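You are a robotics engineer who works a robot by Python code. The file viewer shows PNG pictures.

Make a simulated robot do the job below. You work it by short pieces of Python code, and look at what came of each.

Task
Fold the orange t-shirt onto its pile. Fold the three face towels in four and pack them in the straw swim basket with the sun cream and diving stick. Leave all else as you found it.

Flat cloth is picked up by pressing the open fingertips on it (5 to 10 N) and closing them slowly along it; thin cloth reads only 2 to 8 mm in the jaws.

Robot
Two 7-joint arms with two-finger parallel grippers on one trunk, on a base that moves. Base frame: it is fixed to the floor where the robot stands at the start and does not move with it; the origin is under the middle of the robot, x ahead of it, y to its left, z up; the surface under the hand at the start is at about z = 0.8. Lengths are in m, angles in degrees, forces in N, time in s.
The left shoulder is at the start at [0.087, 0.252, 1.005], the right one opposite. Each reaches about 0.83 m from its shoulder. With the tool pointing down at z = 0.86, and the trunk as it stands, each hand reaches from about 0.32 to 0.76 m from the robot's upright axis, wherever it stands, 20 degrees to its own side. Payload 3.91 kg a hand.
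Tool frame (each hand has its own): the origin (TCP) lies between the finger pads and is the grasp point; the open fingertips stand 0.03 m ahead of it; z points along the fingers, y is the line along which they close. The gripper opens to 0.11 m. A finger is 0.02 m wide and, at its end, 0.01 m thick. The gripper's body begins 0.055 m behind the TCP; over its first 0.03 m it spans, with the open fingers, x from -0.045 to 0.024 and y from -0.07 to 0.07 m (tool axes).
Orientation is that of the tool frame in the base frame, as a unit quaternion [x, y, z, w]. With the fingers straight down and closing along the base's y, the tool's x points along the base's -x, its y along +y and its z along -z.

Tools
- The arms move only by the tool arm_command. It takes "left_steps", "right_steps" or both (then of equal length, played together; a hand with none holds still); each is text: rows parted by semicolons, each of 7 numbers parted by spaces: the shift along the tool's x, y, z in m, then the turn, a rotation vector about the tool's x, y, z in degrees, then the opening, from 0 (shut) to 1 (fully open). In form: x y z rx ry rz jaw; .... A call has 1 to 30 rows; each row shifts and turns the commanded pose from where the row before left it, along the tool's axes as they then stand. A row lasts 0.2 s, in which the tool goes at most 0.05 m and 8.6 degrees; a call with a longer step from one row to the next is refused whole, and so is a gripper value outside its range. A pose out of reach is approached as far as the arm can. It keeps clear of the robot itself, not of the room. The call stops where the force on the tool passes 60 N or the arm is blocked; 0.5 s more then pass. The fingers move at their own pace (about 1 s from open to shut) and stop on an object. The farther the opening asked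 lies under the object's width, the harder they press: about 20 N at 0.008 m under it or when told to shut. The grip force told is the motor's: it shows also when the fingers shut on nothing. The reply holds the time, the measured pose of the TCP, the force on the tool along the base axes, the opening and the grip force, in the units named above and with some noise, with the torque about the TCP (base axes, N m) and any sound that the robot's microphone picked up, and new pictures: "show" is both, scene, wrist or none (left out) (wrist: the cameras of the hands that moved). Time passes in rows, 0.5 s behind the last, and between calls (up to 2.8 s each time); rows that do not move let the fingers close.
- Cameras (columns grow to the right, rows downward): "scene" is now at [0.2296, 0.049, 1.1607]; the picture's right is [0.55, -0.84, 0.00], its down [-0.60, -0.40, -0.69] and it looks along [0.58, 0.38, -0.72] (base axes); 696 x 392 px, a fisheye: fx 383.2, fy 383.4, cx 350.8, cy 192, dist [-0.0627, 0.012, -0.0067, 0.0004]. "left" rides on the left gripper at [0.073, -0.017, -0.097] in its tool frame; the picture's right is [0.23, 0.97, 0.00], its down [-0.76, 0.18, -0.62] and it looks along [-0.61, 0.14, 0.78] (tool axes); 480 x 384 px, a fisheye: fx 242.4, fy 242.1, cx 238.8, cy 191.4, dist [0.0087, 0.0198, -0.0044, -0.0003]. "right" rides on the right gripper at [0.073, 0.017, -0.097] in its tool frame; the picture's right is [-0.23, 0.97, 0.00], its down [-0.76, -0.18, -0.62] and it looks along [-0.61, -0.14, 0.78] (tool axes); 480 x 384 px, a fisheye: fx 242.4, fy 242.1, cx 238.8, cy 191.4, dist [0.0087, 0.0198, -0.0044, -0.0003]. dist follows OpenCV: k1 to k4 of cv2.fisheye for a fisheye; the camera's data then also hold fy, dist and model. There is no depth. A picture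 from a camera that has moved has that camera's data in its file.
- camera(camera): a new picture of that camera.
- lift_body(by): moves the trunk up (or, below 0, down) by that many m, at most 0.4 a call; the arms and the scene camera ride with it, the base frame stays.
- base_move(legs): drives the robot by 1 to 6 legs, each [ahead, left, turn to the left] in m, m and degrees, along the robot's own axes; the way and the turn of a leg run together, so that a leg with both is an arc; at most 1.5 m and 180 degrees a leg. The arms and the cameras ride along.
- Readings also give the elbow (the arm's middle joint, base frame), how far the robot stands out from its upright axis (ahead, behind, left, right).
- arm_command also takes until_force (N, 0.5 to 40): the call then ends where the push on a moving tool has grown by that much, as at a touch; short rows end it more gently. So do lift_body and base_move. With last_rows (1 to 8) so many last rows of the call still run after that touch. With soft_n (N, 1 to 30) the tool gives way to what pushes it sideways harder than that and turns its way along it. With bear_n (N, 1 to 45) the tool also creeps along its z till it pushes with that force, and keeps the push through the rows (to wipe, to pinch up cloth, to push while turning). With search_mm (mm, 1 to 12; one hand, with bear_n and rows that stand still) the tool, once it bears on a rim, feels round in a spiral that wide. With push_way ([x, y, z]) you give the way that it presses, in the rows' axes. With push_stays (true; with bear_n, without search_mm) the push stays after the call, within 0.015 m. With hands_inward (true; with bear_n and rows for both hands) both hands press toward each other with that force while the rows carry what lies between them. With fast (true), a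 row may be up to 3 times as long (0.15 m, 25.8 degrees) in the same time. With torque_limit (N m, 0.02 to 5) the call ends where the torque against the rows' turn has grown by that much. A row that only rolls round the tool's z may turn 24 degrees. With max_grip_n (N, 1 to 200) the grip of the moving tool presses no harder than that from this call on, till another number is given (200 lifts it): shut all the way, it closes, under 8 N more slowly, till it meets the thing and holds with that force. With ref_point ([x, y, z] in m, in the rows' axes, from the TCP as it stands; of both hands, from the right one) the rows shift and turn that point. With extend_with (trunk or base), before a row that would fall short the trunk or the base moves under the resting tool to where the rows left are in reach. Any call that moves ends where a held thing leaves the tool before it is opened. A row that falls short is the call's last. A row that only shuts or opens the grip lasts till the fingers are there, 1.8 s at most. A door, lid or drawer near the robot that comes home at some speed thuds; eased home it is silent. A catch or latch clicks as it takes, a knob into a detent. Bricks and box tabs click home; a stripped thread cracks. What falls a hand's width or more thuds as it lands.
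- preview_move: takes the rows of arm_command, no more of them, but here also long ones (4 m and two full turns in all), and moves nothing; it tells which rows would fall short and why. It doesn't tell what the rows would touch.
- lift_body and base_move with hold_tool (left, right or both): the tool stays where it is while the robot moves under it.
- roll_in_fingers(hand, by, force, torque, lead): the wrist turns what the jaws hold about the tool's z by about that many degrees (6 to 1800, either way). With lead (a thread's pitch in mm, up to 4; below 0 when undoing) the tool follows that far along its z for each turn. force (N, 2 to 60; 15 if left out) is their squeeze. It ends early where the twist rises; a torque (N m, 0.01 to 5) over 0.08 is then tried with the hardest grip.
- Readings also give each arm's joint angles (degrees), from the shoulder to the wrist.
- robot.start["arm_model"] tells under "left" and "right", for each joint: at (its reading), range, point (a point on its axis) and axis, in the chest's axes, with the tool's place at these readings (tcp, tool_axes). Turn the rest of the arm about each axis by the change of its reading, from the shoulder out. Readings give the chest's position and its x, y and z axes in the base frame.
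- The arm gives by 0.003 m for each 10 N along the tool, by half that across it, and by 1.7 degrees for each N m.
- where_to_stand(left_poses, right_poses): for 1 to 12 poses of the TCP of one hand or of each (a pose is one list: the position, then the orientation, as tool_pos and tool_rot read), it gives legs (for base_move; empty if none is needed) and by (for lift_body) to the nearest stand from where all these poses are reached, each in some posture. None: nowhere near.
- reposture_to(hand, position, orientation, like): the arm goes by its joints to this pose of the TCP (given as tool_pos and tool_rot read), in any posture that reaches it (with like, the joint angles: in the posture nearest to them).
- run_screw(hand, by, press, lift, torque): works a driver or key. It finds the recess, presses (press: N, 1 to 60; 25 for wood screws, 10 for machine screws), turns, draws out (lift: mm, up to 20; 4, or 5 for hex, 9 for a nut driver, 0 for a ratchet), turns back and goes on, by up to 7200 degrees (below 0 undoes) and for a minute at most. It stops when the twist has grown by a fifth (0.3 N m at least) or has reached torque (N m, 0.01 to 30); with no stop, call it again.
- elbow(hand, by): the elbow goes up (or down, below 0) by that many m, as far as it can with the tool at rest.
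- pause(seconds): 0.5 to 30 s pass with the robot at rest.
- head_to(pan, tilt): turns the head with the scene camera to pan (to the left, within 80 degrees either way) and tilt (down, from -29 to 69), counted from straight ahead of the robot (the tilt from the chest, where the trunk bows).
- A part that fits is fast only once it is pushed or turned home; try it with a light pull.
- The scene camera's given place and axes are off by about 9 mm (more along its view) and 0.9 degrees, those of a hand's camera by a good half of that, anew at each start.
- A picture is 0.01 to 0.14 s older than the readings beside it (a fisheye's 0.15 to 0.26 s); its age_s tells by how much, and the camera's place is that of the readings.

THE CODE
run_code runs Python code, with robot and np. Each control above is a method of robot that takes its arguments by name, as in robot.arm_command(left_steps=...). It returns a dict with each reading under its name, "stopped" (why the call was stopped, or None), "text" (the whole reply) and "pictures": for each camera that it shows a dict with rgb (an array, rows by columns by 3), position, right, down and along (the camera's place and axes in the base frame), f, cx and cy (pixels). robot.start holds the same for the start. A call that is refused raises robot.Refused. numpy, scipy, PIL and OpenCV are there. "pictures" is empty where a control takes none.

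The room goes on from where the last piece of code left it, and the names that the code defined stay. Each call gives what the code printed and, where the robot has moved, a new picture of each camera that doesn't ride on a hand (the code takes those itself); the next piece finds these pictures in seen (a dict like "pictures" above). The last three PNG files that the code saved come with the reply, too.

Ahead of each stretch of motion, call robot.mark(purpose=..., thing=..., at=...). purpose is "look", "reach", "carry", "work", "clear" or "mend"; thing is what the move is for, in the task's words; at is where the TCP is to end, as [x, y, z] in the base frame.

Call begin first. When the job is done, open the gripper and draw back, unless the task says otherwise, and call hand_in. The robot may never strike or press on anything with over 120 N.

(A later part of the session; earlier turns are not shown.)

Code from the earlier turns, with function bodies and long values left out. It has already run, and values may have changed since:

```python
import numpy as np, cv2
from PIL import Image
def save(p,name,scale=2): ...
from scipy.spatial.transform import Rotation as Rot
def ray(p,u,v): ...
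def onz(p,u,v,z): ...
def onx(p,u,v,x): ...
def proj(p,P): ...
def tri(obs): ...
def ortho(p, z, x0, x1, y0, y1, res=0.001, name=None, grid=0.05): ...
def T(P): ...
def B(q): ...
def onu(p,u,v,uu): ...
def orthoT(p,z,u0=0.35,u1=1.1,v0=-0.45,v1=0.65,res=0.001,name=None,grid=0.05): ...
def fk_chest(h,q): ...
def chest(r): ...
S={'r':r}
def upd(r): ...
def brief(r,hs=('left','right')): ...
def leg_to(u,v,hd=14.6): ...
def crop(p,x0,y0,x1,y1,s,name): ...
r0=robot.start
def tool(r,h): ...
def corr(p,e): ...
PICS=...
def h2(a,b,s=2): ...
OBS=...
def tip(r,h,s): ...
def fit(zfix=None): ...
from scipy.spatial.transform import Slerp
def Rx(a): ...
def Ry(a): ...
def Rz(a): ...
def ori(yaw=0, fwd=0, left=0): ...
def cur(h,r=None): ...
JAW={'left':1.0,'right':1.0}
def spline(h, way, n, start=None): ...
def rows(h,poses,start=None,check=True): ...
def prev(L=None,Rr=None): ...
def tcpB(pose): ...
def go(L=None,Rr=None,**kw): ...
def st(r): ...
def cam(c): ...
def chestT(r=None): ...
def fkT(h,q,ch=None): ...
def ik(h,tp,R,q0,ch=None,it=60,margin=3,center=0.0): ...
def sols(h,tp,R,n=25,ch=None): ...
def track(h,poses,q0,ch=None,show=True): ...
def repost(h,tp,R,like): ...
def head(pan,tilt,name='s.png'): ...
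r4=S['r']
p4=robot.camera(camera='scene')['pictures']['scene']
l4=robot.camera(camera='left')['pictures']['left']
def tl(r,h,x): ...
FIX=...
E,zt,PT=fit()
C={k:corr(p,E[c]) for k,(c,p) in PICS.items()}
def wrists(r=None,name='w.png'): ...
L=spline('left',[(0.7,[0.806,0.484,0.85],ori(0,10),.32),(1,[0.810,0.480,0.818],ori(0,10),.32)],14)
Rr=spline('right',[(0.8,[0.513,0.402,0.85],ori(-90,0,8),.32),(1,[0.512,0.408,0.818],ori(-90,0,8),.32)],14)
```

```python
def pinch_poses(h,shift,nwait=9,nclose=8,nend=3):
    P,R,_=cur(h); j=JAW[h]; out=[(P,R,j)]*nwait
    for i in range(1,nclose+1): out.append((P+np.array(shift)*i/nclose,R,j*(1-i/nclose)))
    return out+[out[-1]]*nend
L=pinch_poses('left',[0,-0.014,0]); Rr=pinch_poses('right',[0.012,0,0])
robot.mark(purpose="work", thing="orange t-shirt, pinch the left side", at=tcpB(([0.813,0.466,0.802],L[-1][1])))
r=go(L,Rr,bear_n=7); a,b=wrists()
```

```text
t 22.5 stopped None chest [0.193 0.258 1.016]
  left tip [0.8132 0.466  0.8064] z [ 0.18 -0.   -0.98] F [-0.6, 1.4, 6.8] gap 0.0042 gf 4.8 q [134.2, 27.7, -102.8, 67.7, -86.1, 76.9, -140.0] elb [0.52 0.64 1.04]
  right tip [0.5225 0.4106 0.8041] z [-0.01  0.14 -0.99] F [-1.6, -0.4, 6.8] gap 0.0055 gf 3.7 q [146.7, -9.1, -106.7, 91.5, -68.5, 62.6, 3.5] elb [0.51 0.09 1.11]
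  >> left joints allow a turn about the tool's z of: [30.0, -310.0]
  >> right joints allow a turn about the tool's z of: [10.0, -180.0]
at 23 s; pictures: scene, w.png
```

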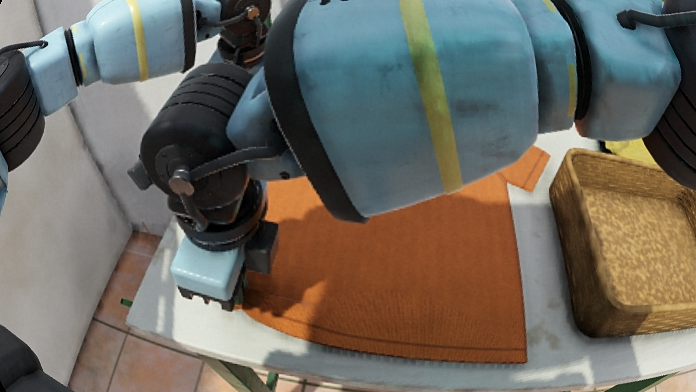

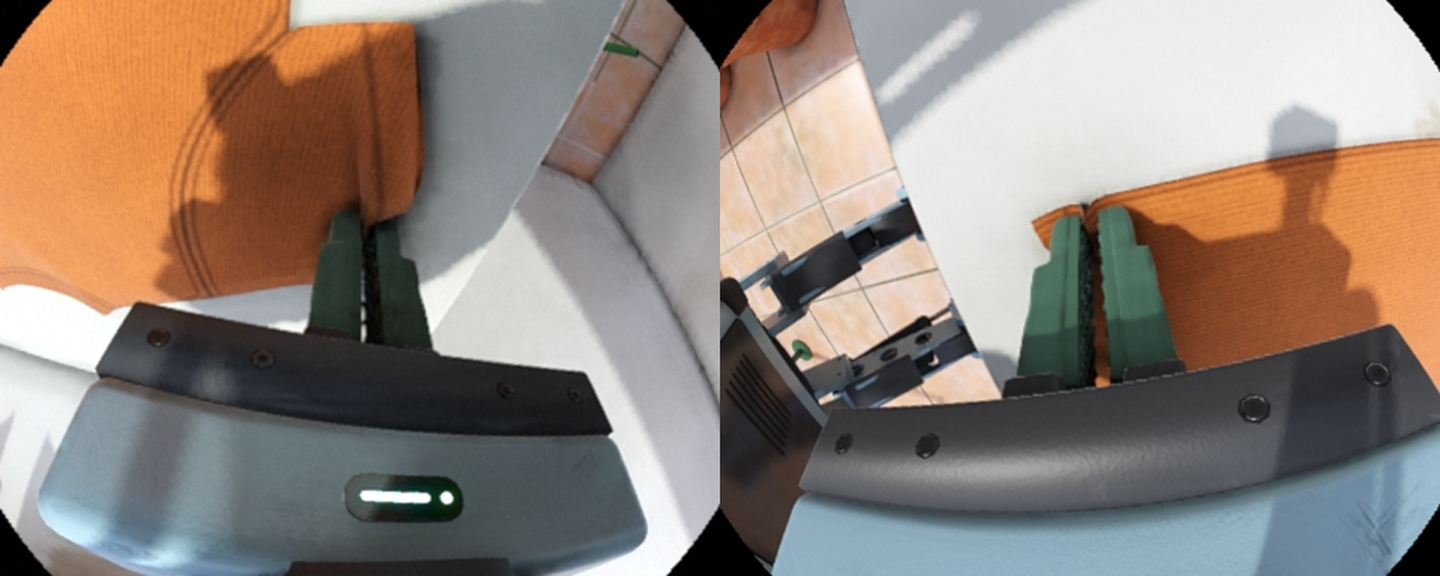

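```python
def arc(h,end,Rend,height,n,Rmid=None,jaw=0):
    P,R,_=cur(h); end=np.array(end,float); out=[]
    sl=Slerp([0,1],Rot.from_matrix([R,Rend])) if Rmid is None else Slerp([0,.5,1],Rot.from_matrix([R,Rmid,Rend]))
    for i in range(1,n+1):
        s=i/n; a=np.pi*s; w=0.6*(1-np.cos(a))/2+0.4*s
        Q=P+(end-P)*w; Q[2]+=height*np.sin(a)
        out.append((Q,sl(s).as_matrix(),jaw))
    return out
L=arc('left',[0.812,0.226,0.822],ori(0,28,15),0.085,18)
Rr=arc('right',[0.520,0.281,0.822],ori(-90,0,58),0.045,18)
prev(L,Rr)
tl_=track('left',L[2::3],S['r']['left_joint angles']); tr_=track('right',Rr[2::3],S['r']['right_joint angles'])
```

```text
every row is in reach
   [0.813 0.44  0.851] [ 137.   25. -100.   69.  -89.   81. -136.] err 0.000 0.0 elb [0.52 0.62 1.06] wr [0.76 0.43 1.06]
   [0.813 0.398 0.884] [ 139.   19.  -98.   68.  -92.   85. -132.] err 0.000 0.0 elb [0.53 0.59 1.08] wr [0.75 0.38 1.09]
   [0.813 0.346 0.899] [ 140.   12.  -97.   65.  -95.   86. -129.] err 0.000 0.0 elb [0.53 0.55 1.09] wr [0.74 0.32 1.11]
   [0.812 0.294 0.891] [ 140.    4.  -98.   61.  -98.   86. -125.] err 0.000 0.0 elb [0.54 0.5  1.08] wr [0.73 0.26 1.09]
   [0.812 0.252 0.863] [ 137.   -4. -100.   56. -102.   85. -122.] err 0.000 0.0 elb [0.54 0.46 1.06] wr [0.72 0.21 1.06]
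   [0.812 0.226 0.822] [ 133.   -9. -103.   53. -108.   82. -119.] err 0.000 0.0 elb [0.53 0.43 1.04] wr [0.71 0.18 1.01]
   [0.522 0.397 0.829] [ 143.    0. -100.  100.  -76.   61.    7.] err 0.000 0.0 elb [0.53 0.03 1.1 ] wr [0.52 0.34 1.04]
   [0.522 0.374 0.848] [139.  10. -95. 109. -81.  58.   8.] err 0.000 0.0 elb [ 0.53 -0.02  1.08] wr [0.52 0.28 1.05]
   [0.521 0.346 0.858] [134.  20. -92. 117. -86.  55.   8.] err 0.000 0.0 elb [ 0.53 -0.08  1.05] wr [0.52 0.23 1.04]
   [0.521 0.318 0.856] [128.  30. -89. 124. -90.  49.   4.] err 0.000 0.0 elb [ 0.51 -0.14  1.02] wr [0.52 0.17 1.02]
   [0.52  0.295 0.843] [120.  38. -88. 128. -93.  42.  -2.] err 0.000 0.0 elb [ 0.48 -0.18  0.98] wr [0.52 0.13 0.98]
   [0.52  0.281 0.822] [112.  45. -88. 129. -92.  33. -12.] err 0.000 0.0 elb [ 0.46 -0.21  0.94] wr [0.52 0.09 0.94]
at 23 s; pictures: scene
```

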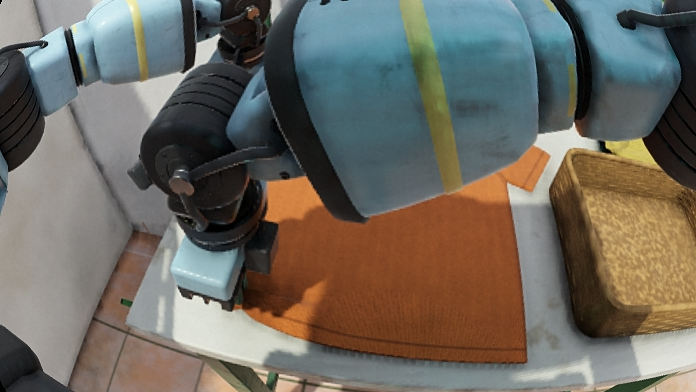

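```python
Rr=arc('right',[0.520,0.281,0.820],ori(-90,0,47),0.045,18)
robot.mark(purpose="work", thing="orange t-shirt, fold the left side in", at=tcpB(L[-1]))
r=go(L,Rr); a,b=wrists(); ps=cam('scene'); save(ps,'s.png')
```

```text
t 26.6 stopped None chest [0.193 0.258 1.017]
  left tip [0.8125 0.2254 0.8173] z [ 0.47  0.23 -0.85] F [-0.2, -0.6, 0.0] gap 0.0039 gf 4.4 q [135.0, -9.9, -109.0, 52.9, -102.1, 79.1, -117.9] elb [0.53 0.42 1.05]
  right tip [0.5212 0.28   0.8162] z [-0.    0.73 -0.68] F [0.5, 0.2, 0.8] gap 0.0052 gf 3.4 q [136.0, 37.6, -109.2, 128.0, -89.0, 27.9, -2.9] elb [ 0.48 -0.18  1.05]
  >> left joints allow a turn about the tool's z of: [50.0, -310.0]
  >> right joints allow a turn about the tool's z of: [330.0, -170.0]
at 27 s; pictures: scene, w.png, s.png
```

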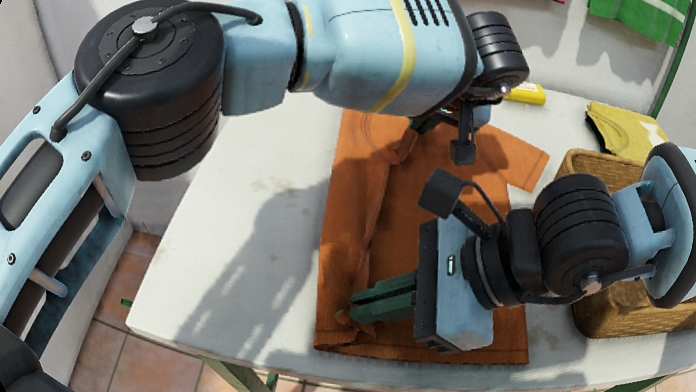

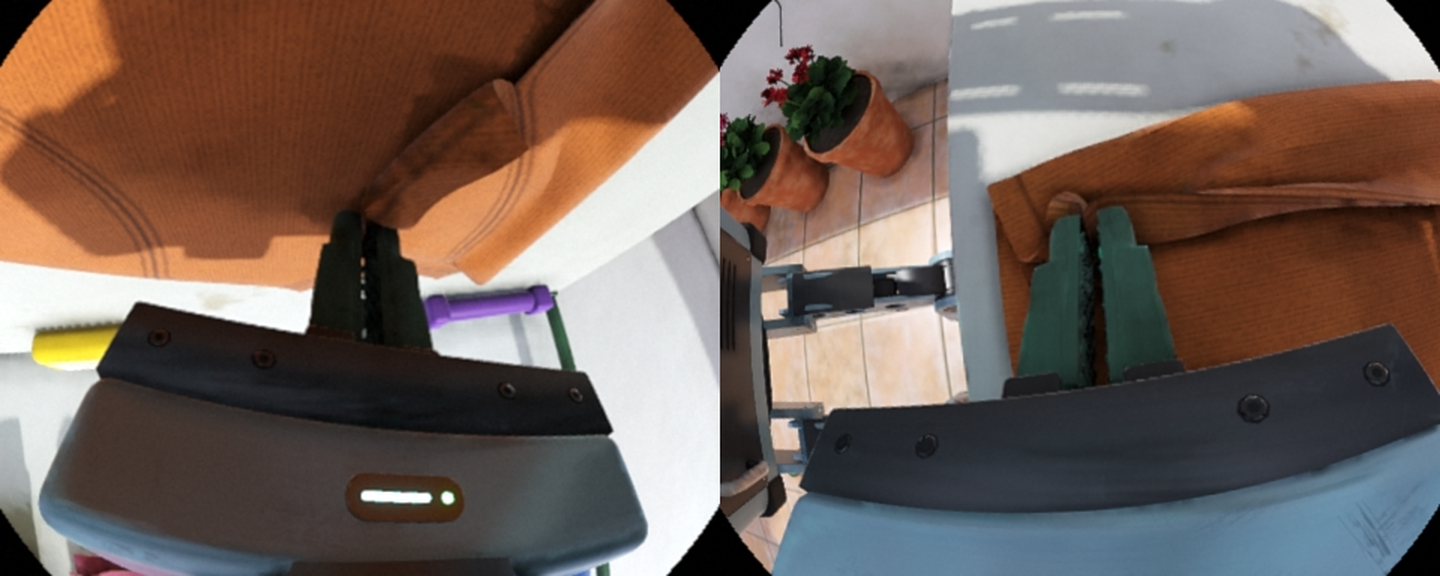

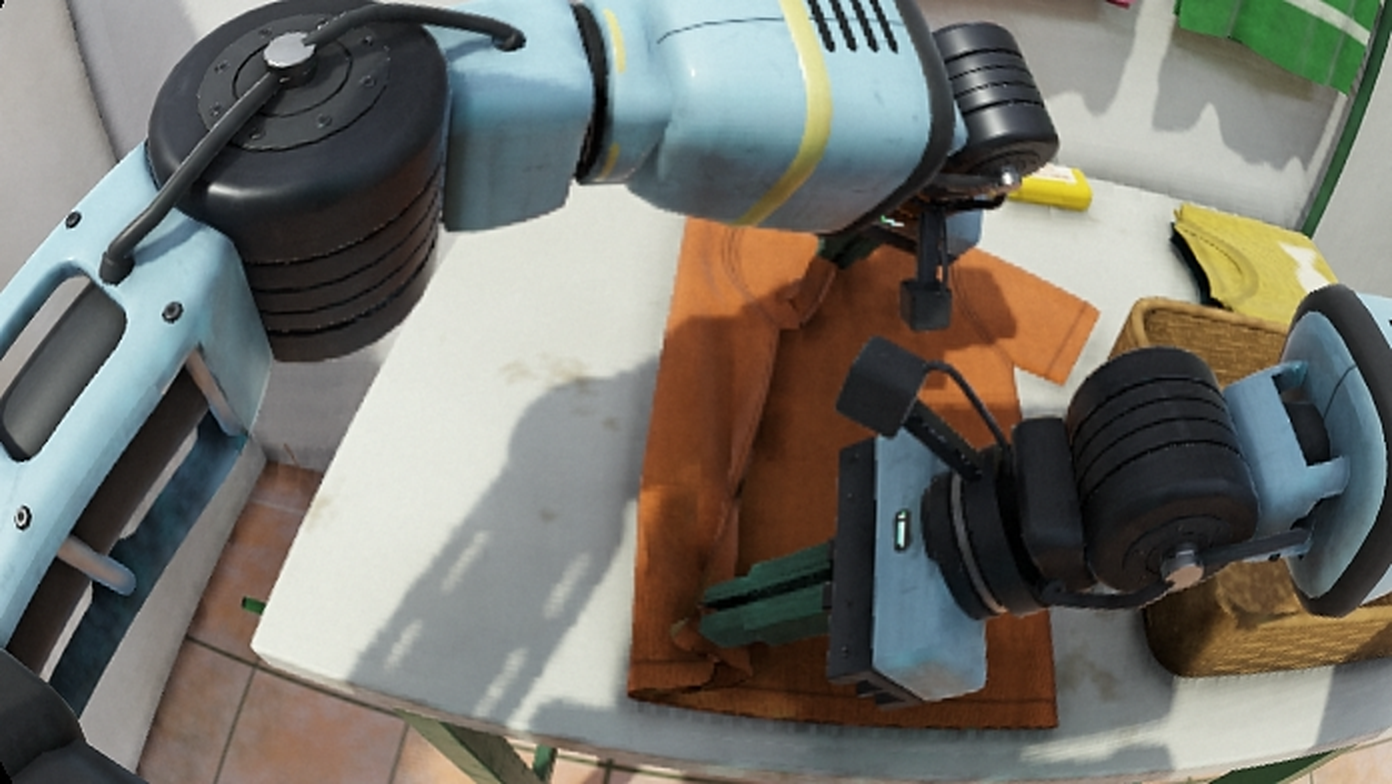

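```python
orthoT(ps,0.805,name='o0.png')
print([T(onz(ps,*h2(*uv),0.805)).round(3) for uv in [(627,695),(640,490),(686,220),(1057,726),(1098,312),(1062,384)]])
print([T(onz(a,*h2(*uv,1.5),0.805)).round(3) for uv in [(482,283),(600,168),(715,70)]])
print([T(onz(b,*h2(*uv,1.5),0.805)).round(3) for uv in [(268,186),(520,98),(715,80)]])
```

```text
[array([0.478, 0.317, 0.805]), array([0.602, 0.334, 0.805]), array([0.865, 0.349, 0.805]), array([0.479, 0.094, 0.805]), array([0.816, 0.007, 0.805]), array([0.728, 0.059, 0.805])]
[array([0.925, 0.357, 0.805]), array([0.773, 0.343, 0.805]), array([0.7  , 0.352, 0.805])]
[array([0.477, 0.315, 0.805]), array([0.6  , 0.334, 0.805]), array([0.74 , 0.342, 0.805])]
at 27 s; pictures: o0.png
```

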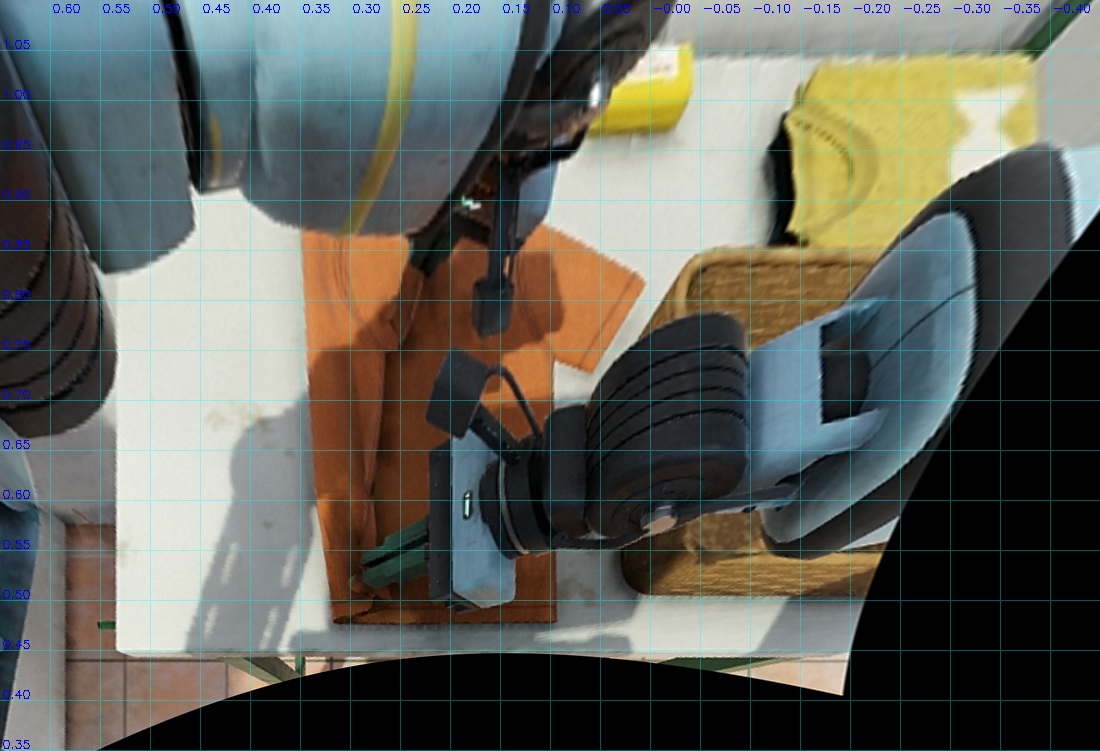

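```python
PL,RL,_=cur('left'); PR,RR,_=cur('right')
L=spline('left',[(0.25,PL+[0,-0.002,0],RL,.25),(0.6,PL+[0,-0.045,0.004],RL,.32),(1,PL+[-0.06,-0.05,0.10],ori(0,25,5),.32)],14)
Rr=spline('right',[(0.25,PR,RR,.3),(0.6,PR+[0,-0.045,0.008],RR,.32),(1,PR+[0.02,-0.13,0.11],ori(-70,0,25),.32)],14)
prev(L,Rr)
robot.mark(purpose="clear", thing="orange t-shirt", at=tcpB(L[-1]))
r=go(L,Rr); a,b=wrists(); ps=cam('scene'); save(ps,'s.png'); orthoT(ps,0.805,name='o0.png');
```

```text
left hand would fall short: row 7, 8 (row 7: the arm would meet the robot's body; short by 0.012 m and 0.0 degrees; another posture of the arm reaches the last pose; with extend_with the robot looks for a place from which the rows are in reach)
t 39.1 stopped None chest [0.194 0.258 1.016]
  left tip [0.8117 0.2021 0.8184] z [ 0.47  0.23 -0.85] F [0.2, -0.4, 0.4] gap 0.0341 gf 0.0 q [127.6, -13.3, -94.1, 46.2, -116.8, 86.1, -122.4] elb [0.53 0.4  1.01]
  right tip [0.5214 0.2525 0.8203] z [-0.    0.73 -0.68] F [-0.1, 0.0, 0.2] gap 0.0333 gf 0.0 q [136.0, 43.4, -108.5, 129.9, -83.9, 29.7, -10.1] elb [ 0.47 -0.2   1.04]
  >> left hand out of reach, approached as far as the arm can: row 7 (row 7: the arm would meet the robot's body; short by 0.012 m and 0.0 degrees)
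  >> left joints allow a turn about the tool's z of: [20.0, -280.0]
  >> right joints allow a turn about the tool's z of: [310.0, -160.0]
at 40 s; pictures: scene, w.png, s.png, o0.png
```

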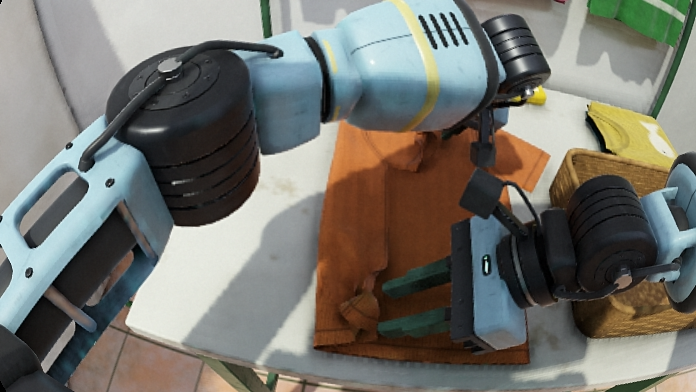

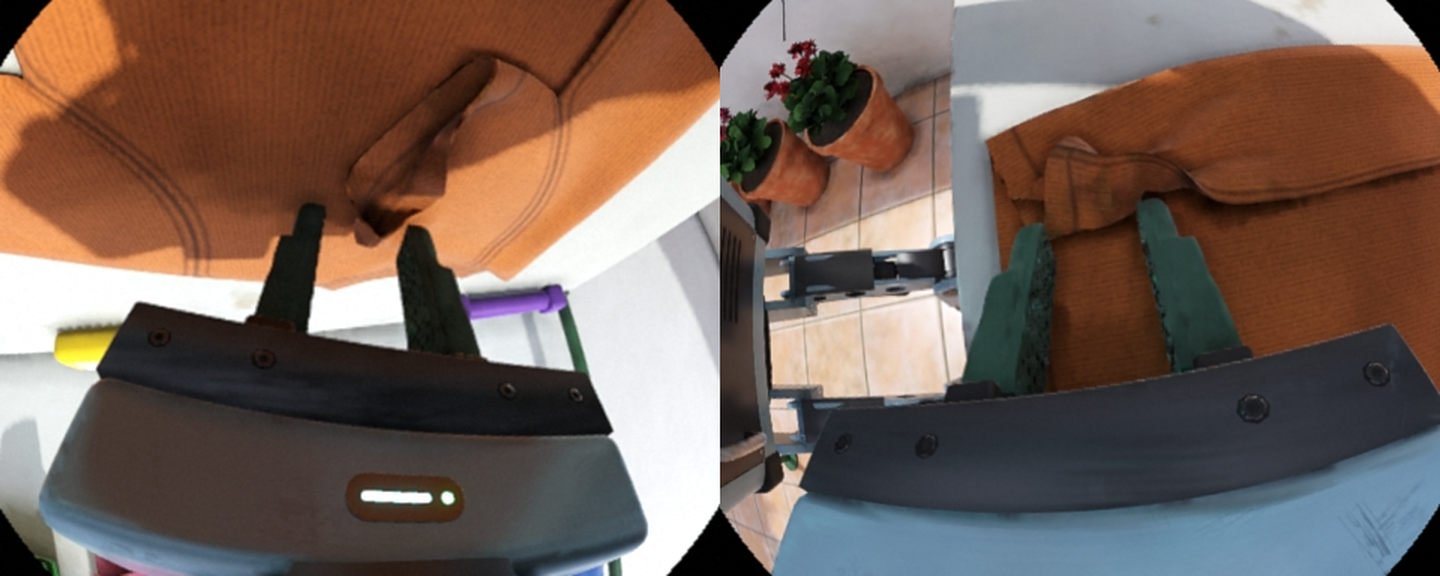

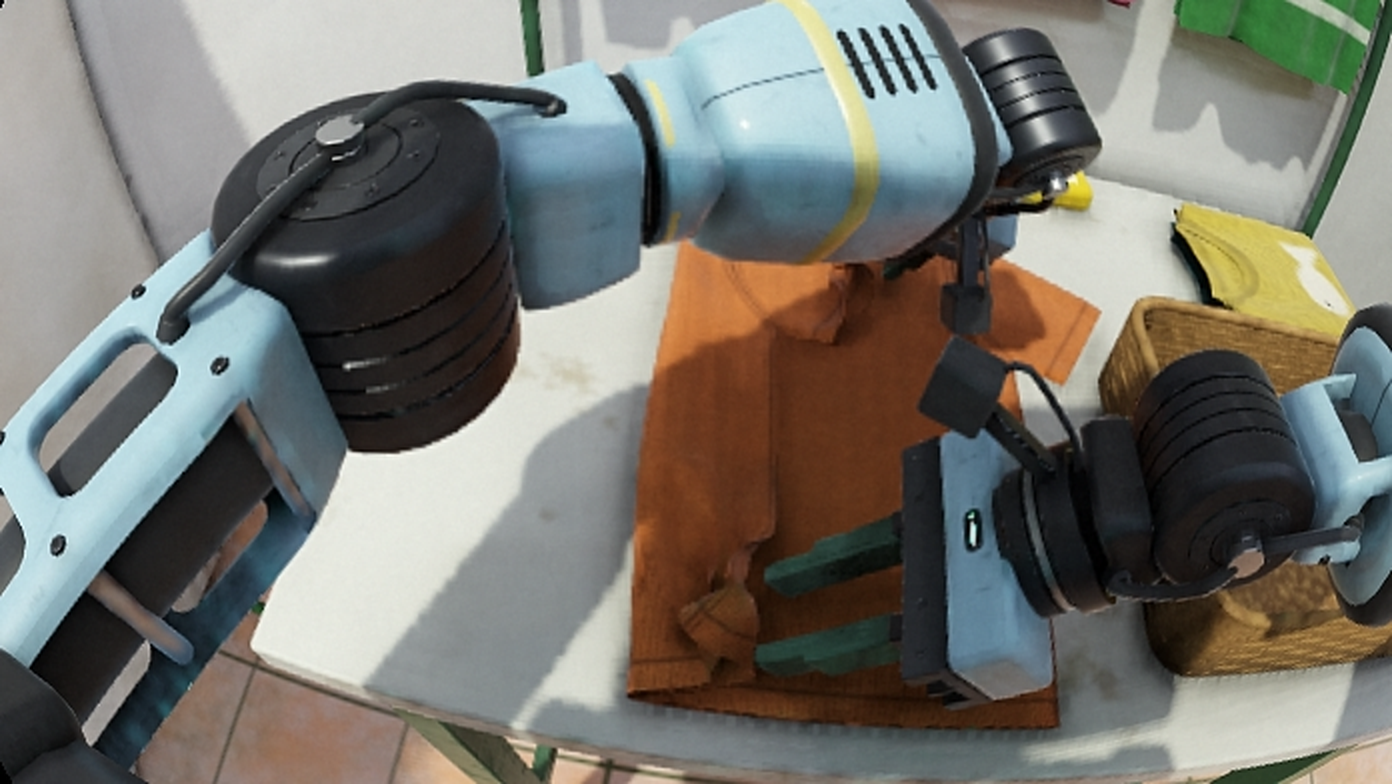

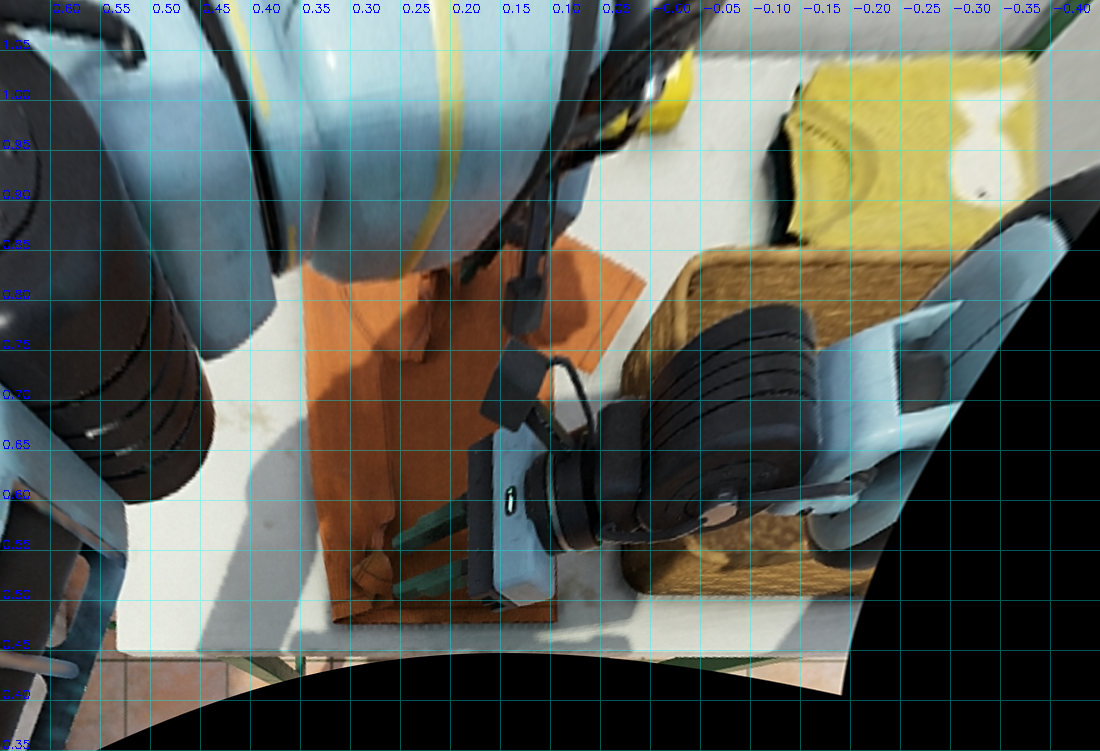

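```python
def ok(L=None,Rr=None):
    r=prev(L,Rr); return 'every row is in reach' in r['text']
PL,RL,_=cur('left'); PR,RR,_=cur('right')
L=spline('left',[(0.45,[0.806,0.162,0.813],ori(0,30,-2),.32),(1,[0.76,0.19,0.90],ori(10,25,-12),.32)],10)
Rr=spline('right',[(0.45,PR+[0,-0.03,0.05],ori(-80,0,35),.32),(1,[0.56,0.08,0.96],ori(-50,0,15),.32)],10)
if ok(L,Rr):
    robot.mark(purpose="clear", thing="orange t-shirt", at=tcpB(L[-1]))
    r=go(L,Rr); a,b=wrists(); ps=cam('scene'); save(ps,'s.png')
```

```text
every row is in reach
t 42.3 stopped None chest [0.194 0.258 1.016]
  left tip [0.7601 0.1899 0.9005] z [ 0.42 -0.19 -0.89] F [0.1, -0.6, 0.0] gap 0.0341 gf 0.0 q [129.3, 4.9, -79.0, 75.8, -109.3, 83.2, -96.4] elb [0.55 0.51 1.03]
  right tip [0.5593 0.0803 0.9609] z [ 0.01  0.26 -0.97] F [0.2, 0.2, 0.1] gap 0.0333 gf 0.1 q [150.9, 52.0, -89.5, 116.4, -61.0, 87.4, -63.4] elb [ 0.41 -0.24  1.1 ]
  >> left joints allow a turn about the tool's z of: [70.0, -290.0]
  >> right joints allow a turn about the tool's z of: [240.0, -110.0]
at 42 s; pictures: scene, w.png, s.png
```

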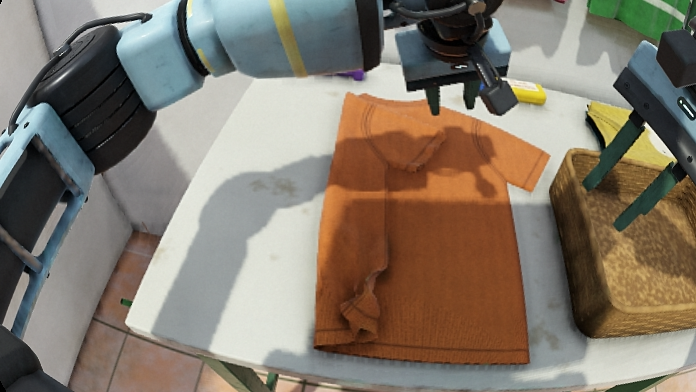

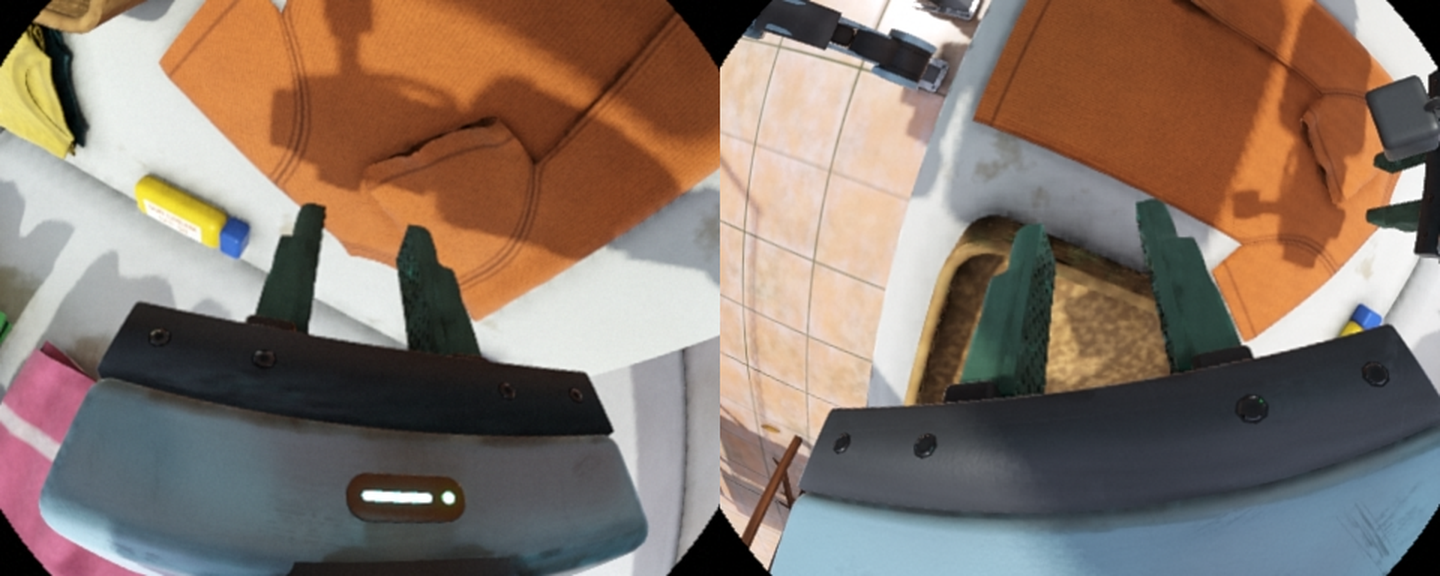

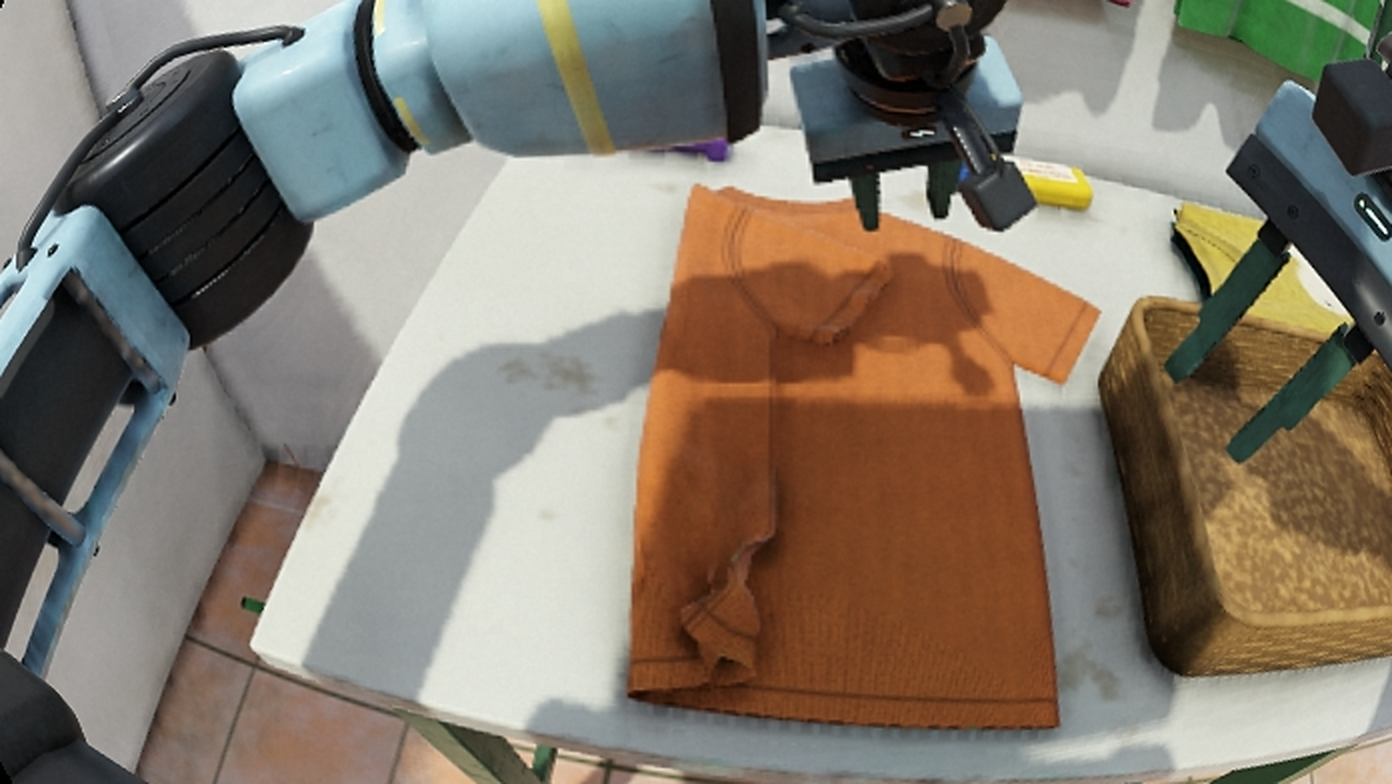

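```python
crop(ps,290,240,430,375,7,'c.png')
orthoT(ps,0.806,u0=0.42,u1=1.0,v0=-0.1,v1=0.45,res=0.0007,name='o0.png');
print([T(onz(b,*h2(*uv,1.5),0.805)).round(3) for uv in [(255,120),(521,243),(493,271),(527,341)]])
print([T(onz(a,*h2(*uv,1.5),0.805)).round(3) for uv in [(160,64),(282,12),(480,321)]])
```

```text
[array([0.479, 0.094, 0.805]), array([0.736, 0.096, 0.805]), array([0.724, 0.06 , 0.805]), array([0.815, 0.007, 0.805])]
[array([0.812, 0.003, 0.805]), array([0.736, 0.094, 0.805]), array([0.906, 0.353, 0.805])]
at 42 s; pictures: c.png, o0.png
```

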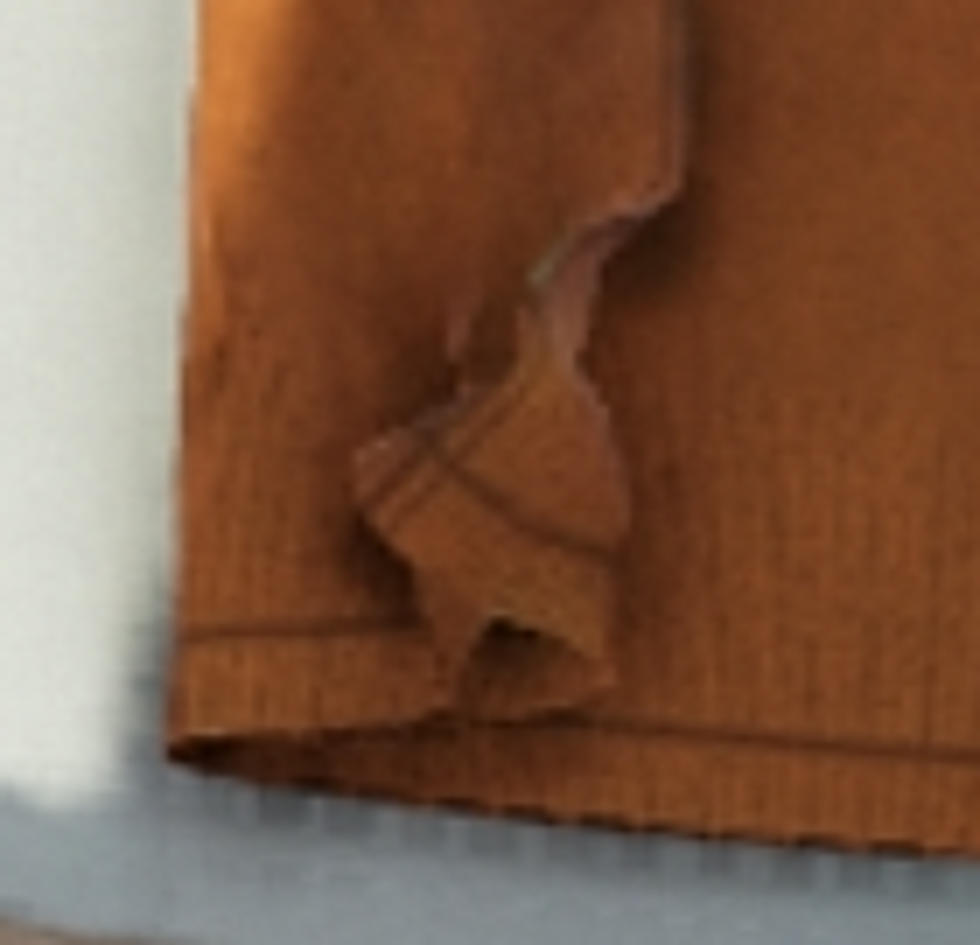

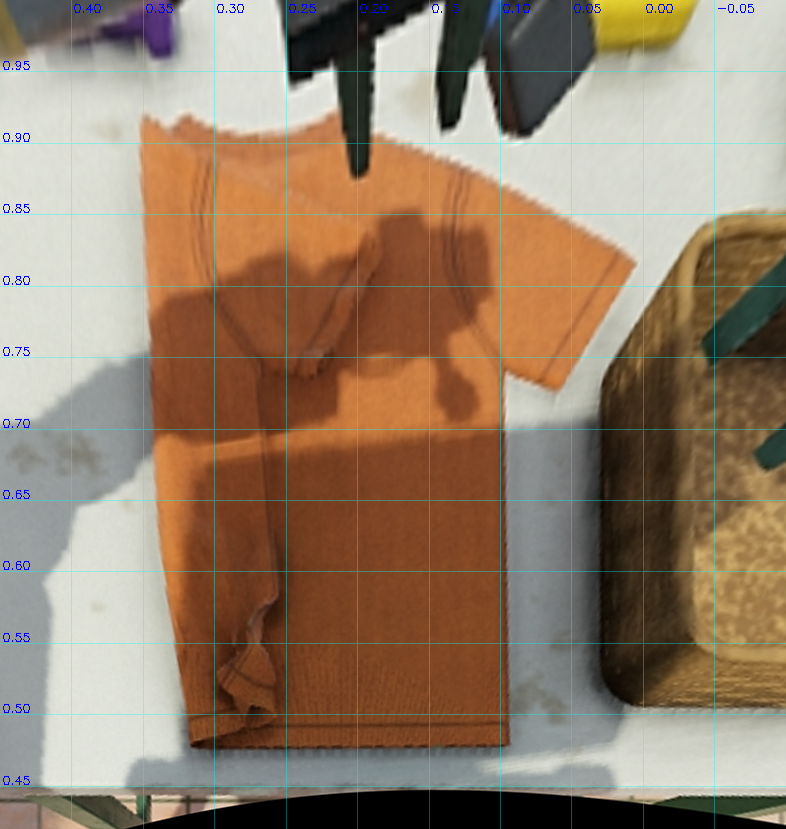

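```python
C={k:corr(p,E[c]) for k,(c,p) in PICS.items()}
for z in (0.87,0.88,0.89):
    ims=[orthoT(C[k],z,u0=0.45,u1=0.85,v0=-0.35,v1=0.1,res=0.001) for k in ('s0','s3','s4')]
    globals()['im%d'%round(z*100)]=np.hstack(ims)
Image.fromarray(np.vstack([im87,im88,im89])).save('o1.png')
```

```text
at 42 s; pictures: o1.png
```

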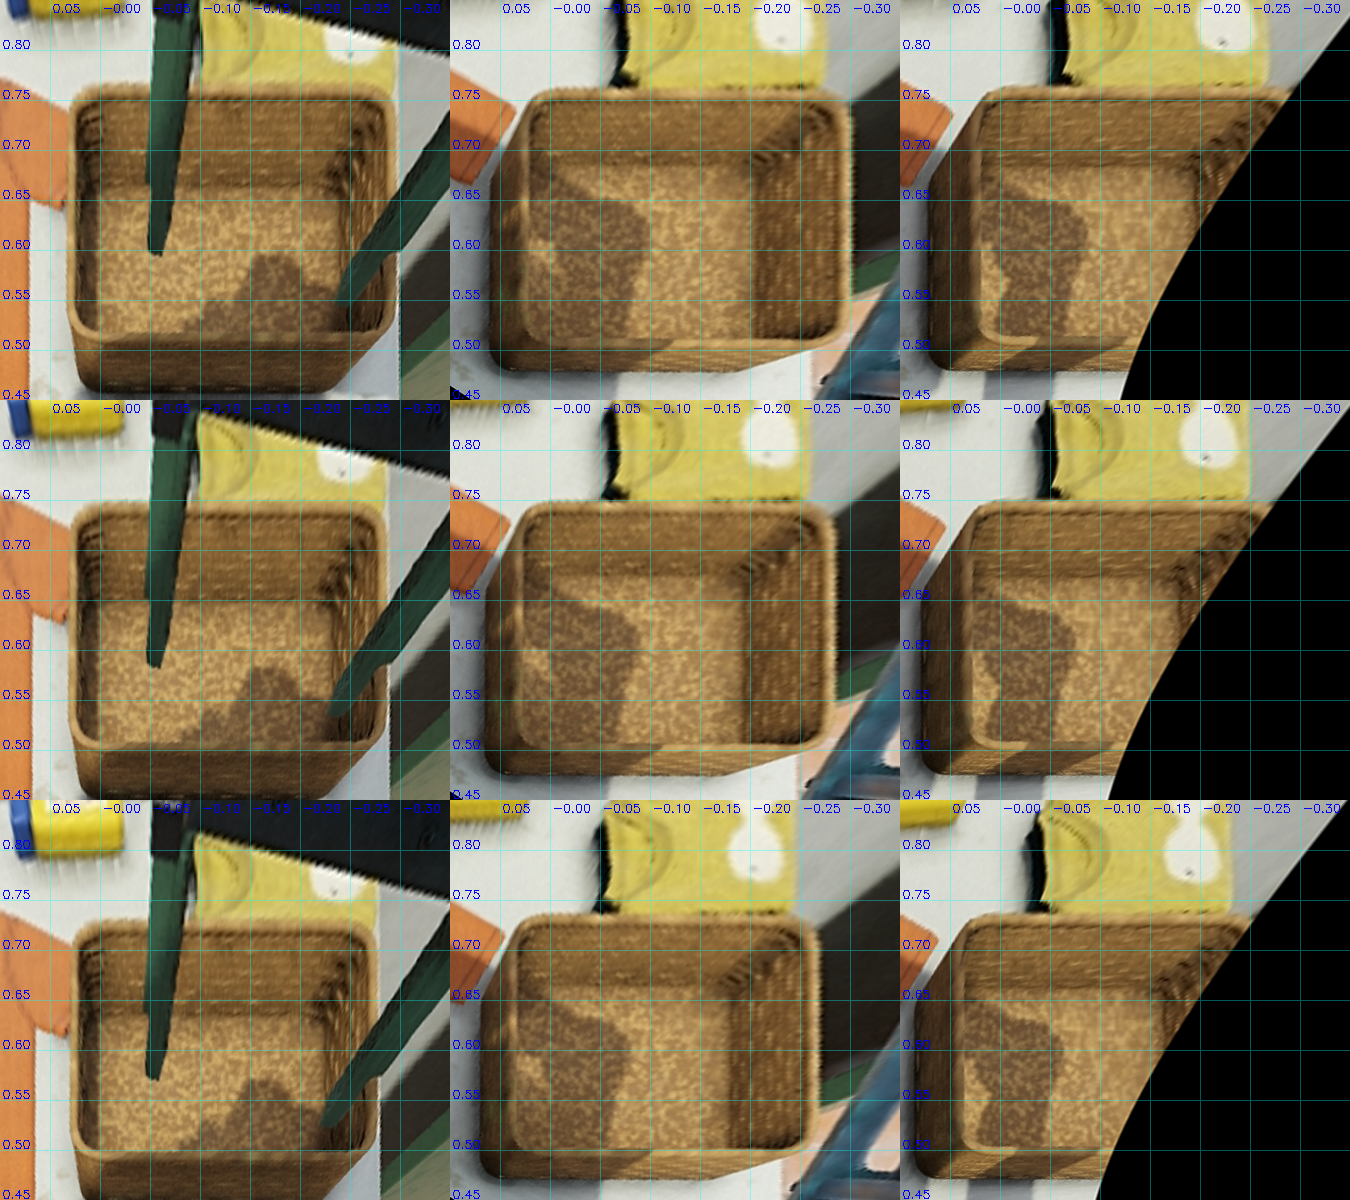

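```python
L=spline('left',[(0.36,[0.56,0.335,0.85],ori(5,5,-5),.26),(0.47,[0.528,0.325,0.8125],ori(5,0,-5),.26),(0.68,[0.505,0.225,0.8115],ori(5,0,-8),.26),(0.85,[0.495,0.14,0.832],ori(0,0,-8),.26),(1,[0.493,0.121,0.816],ori(0,0,-8),.26)],26)
Rr=spline('right',[(0.35,[0.72,0.04,0.94],ori(-20,10,5),.32),(0.7,[0.803,0.038,0.88],ori(-5,8,0),.32),(1,[0.806,0.038,0.816],ori(-5,8,0),.32)],26)
if ok(L,Rr):
    robot.mark(purpose="reach", thing="orange t-shirt, right sleeve and hem corner", at=tcpB(Rr[-1]))
    r=go(L,Rr); a,b=wrists(); ps=cam('scene'); save(ps,'s.png')
```

```text
every row is in reach
t 47.9 stopped None chest [0.193 0.258 1.016]
  left tip [0.4927 0.1213 0.8159] z [-0.   -0.14 -0.99] F [0.6, 1.1, 3.8] gap 0.0281 gf 0.5 q [120.5, -4.5, -80.8, 100.2, -95.2, 92.6, -75.7] elb [0.54 0.45 0.98]
  right tip [0.805  0.0376 0.8153] z [ 0.13 -0.   -0.99] F [0.4, 0.0, 0.1] gap 0.0333 gf 0.1 q [132.3, 27.8, -97.5, 66.1, -87.4, 82.5, -137.2] elb [ 0.51 -0.12  1.04]
  >> left joints allow a turn about the tool's z of: [90.0, -250.0]
  >> right joints allow a turn about the tool's z of: [310.0, -30.0]
at 48 s; pictures: scene, w.png, s.png
```

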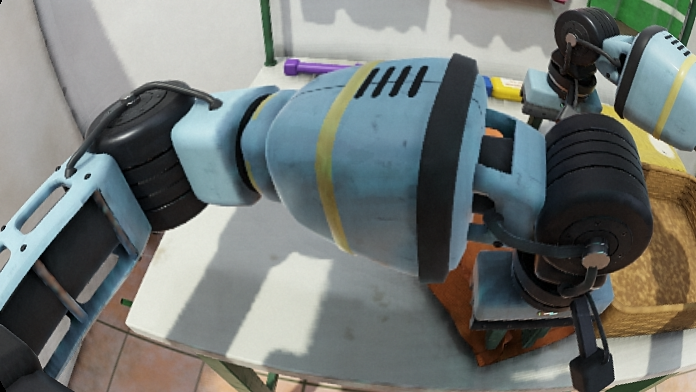

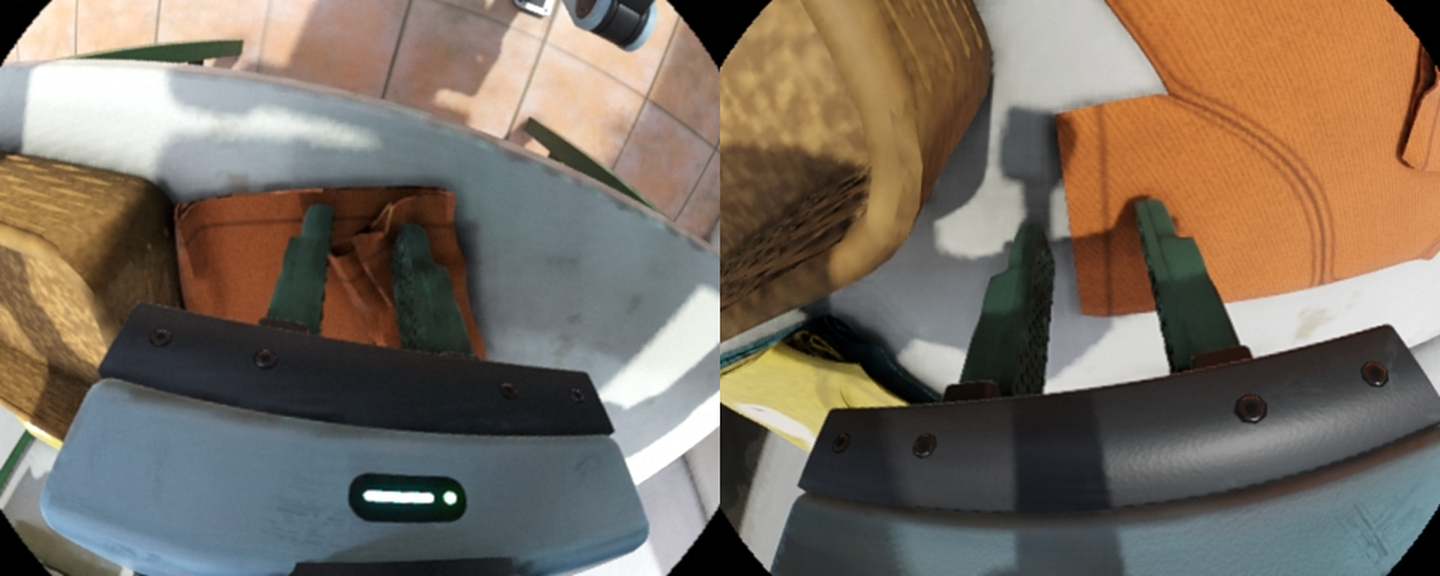

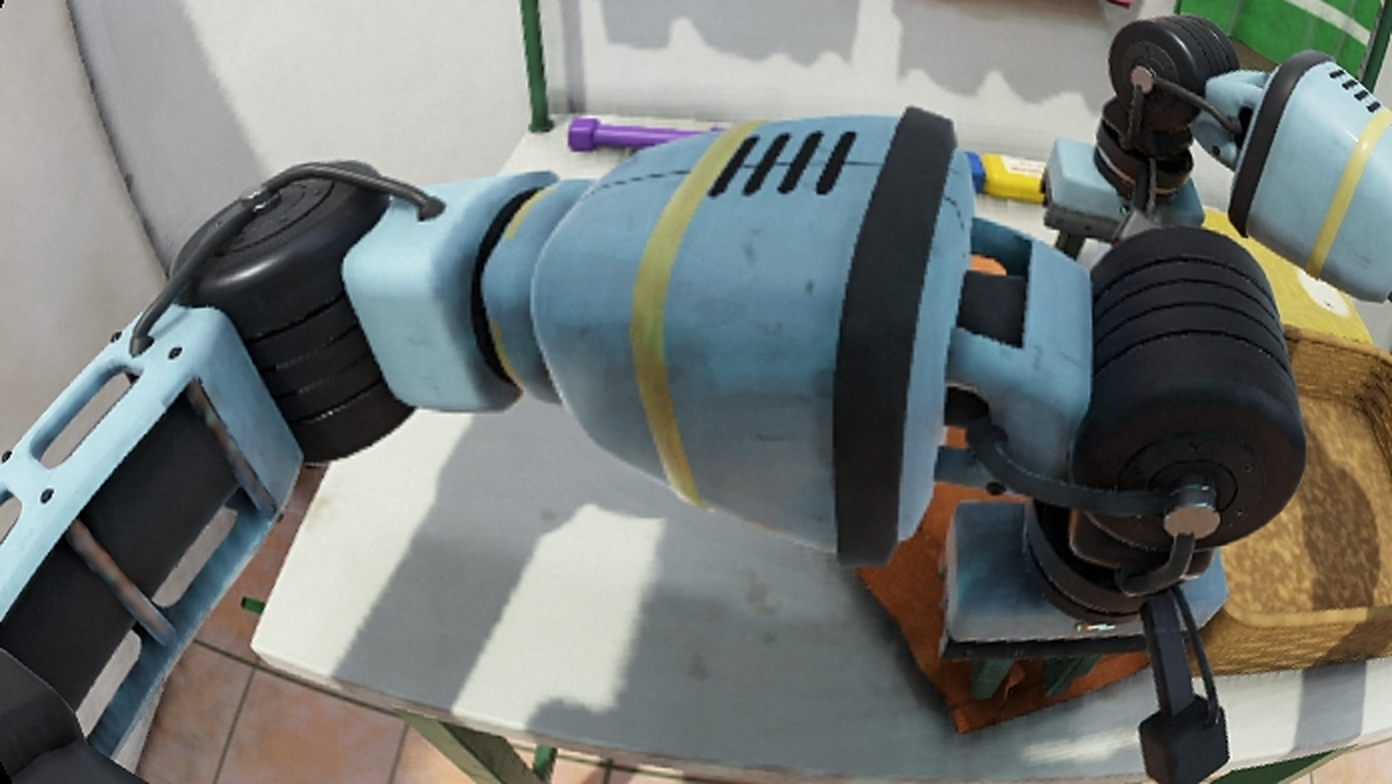

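```python
Image.fromarray(np.hstack([orthoT(p,0.808,u0=0.42,u1=1.0,v0=-0.08,v1=0.42,res=0.001) for p in (ps,a,b)])).save('o0.png')
save(a,'w.png',3)
```

```text
at 48 s; pictures: o0.png, w.png
```

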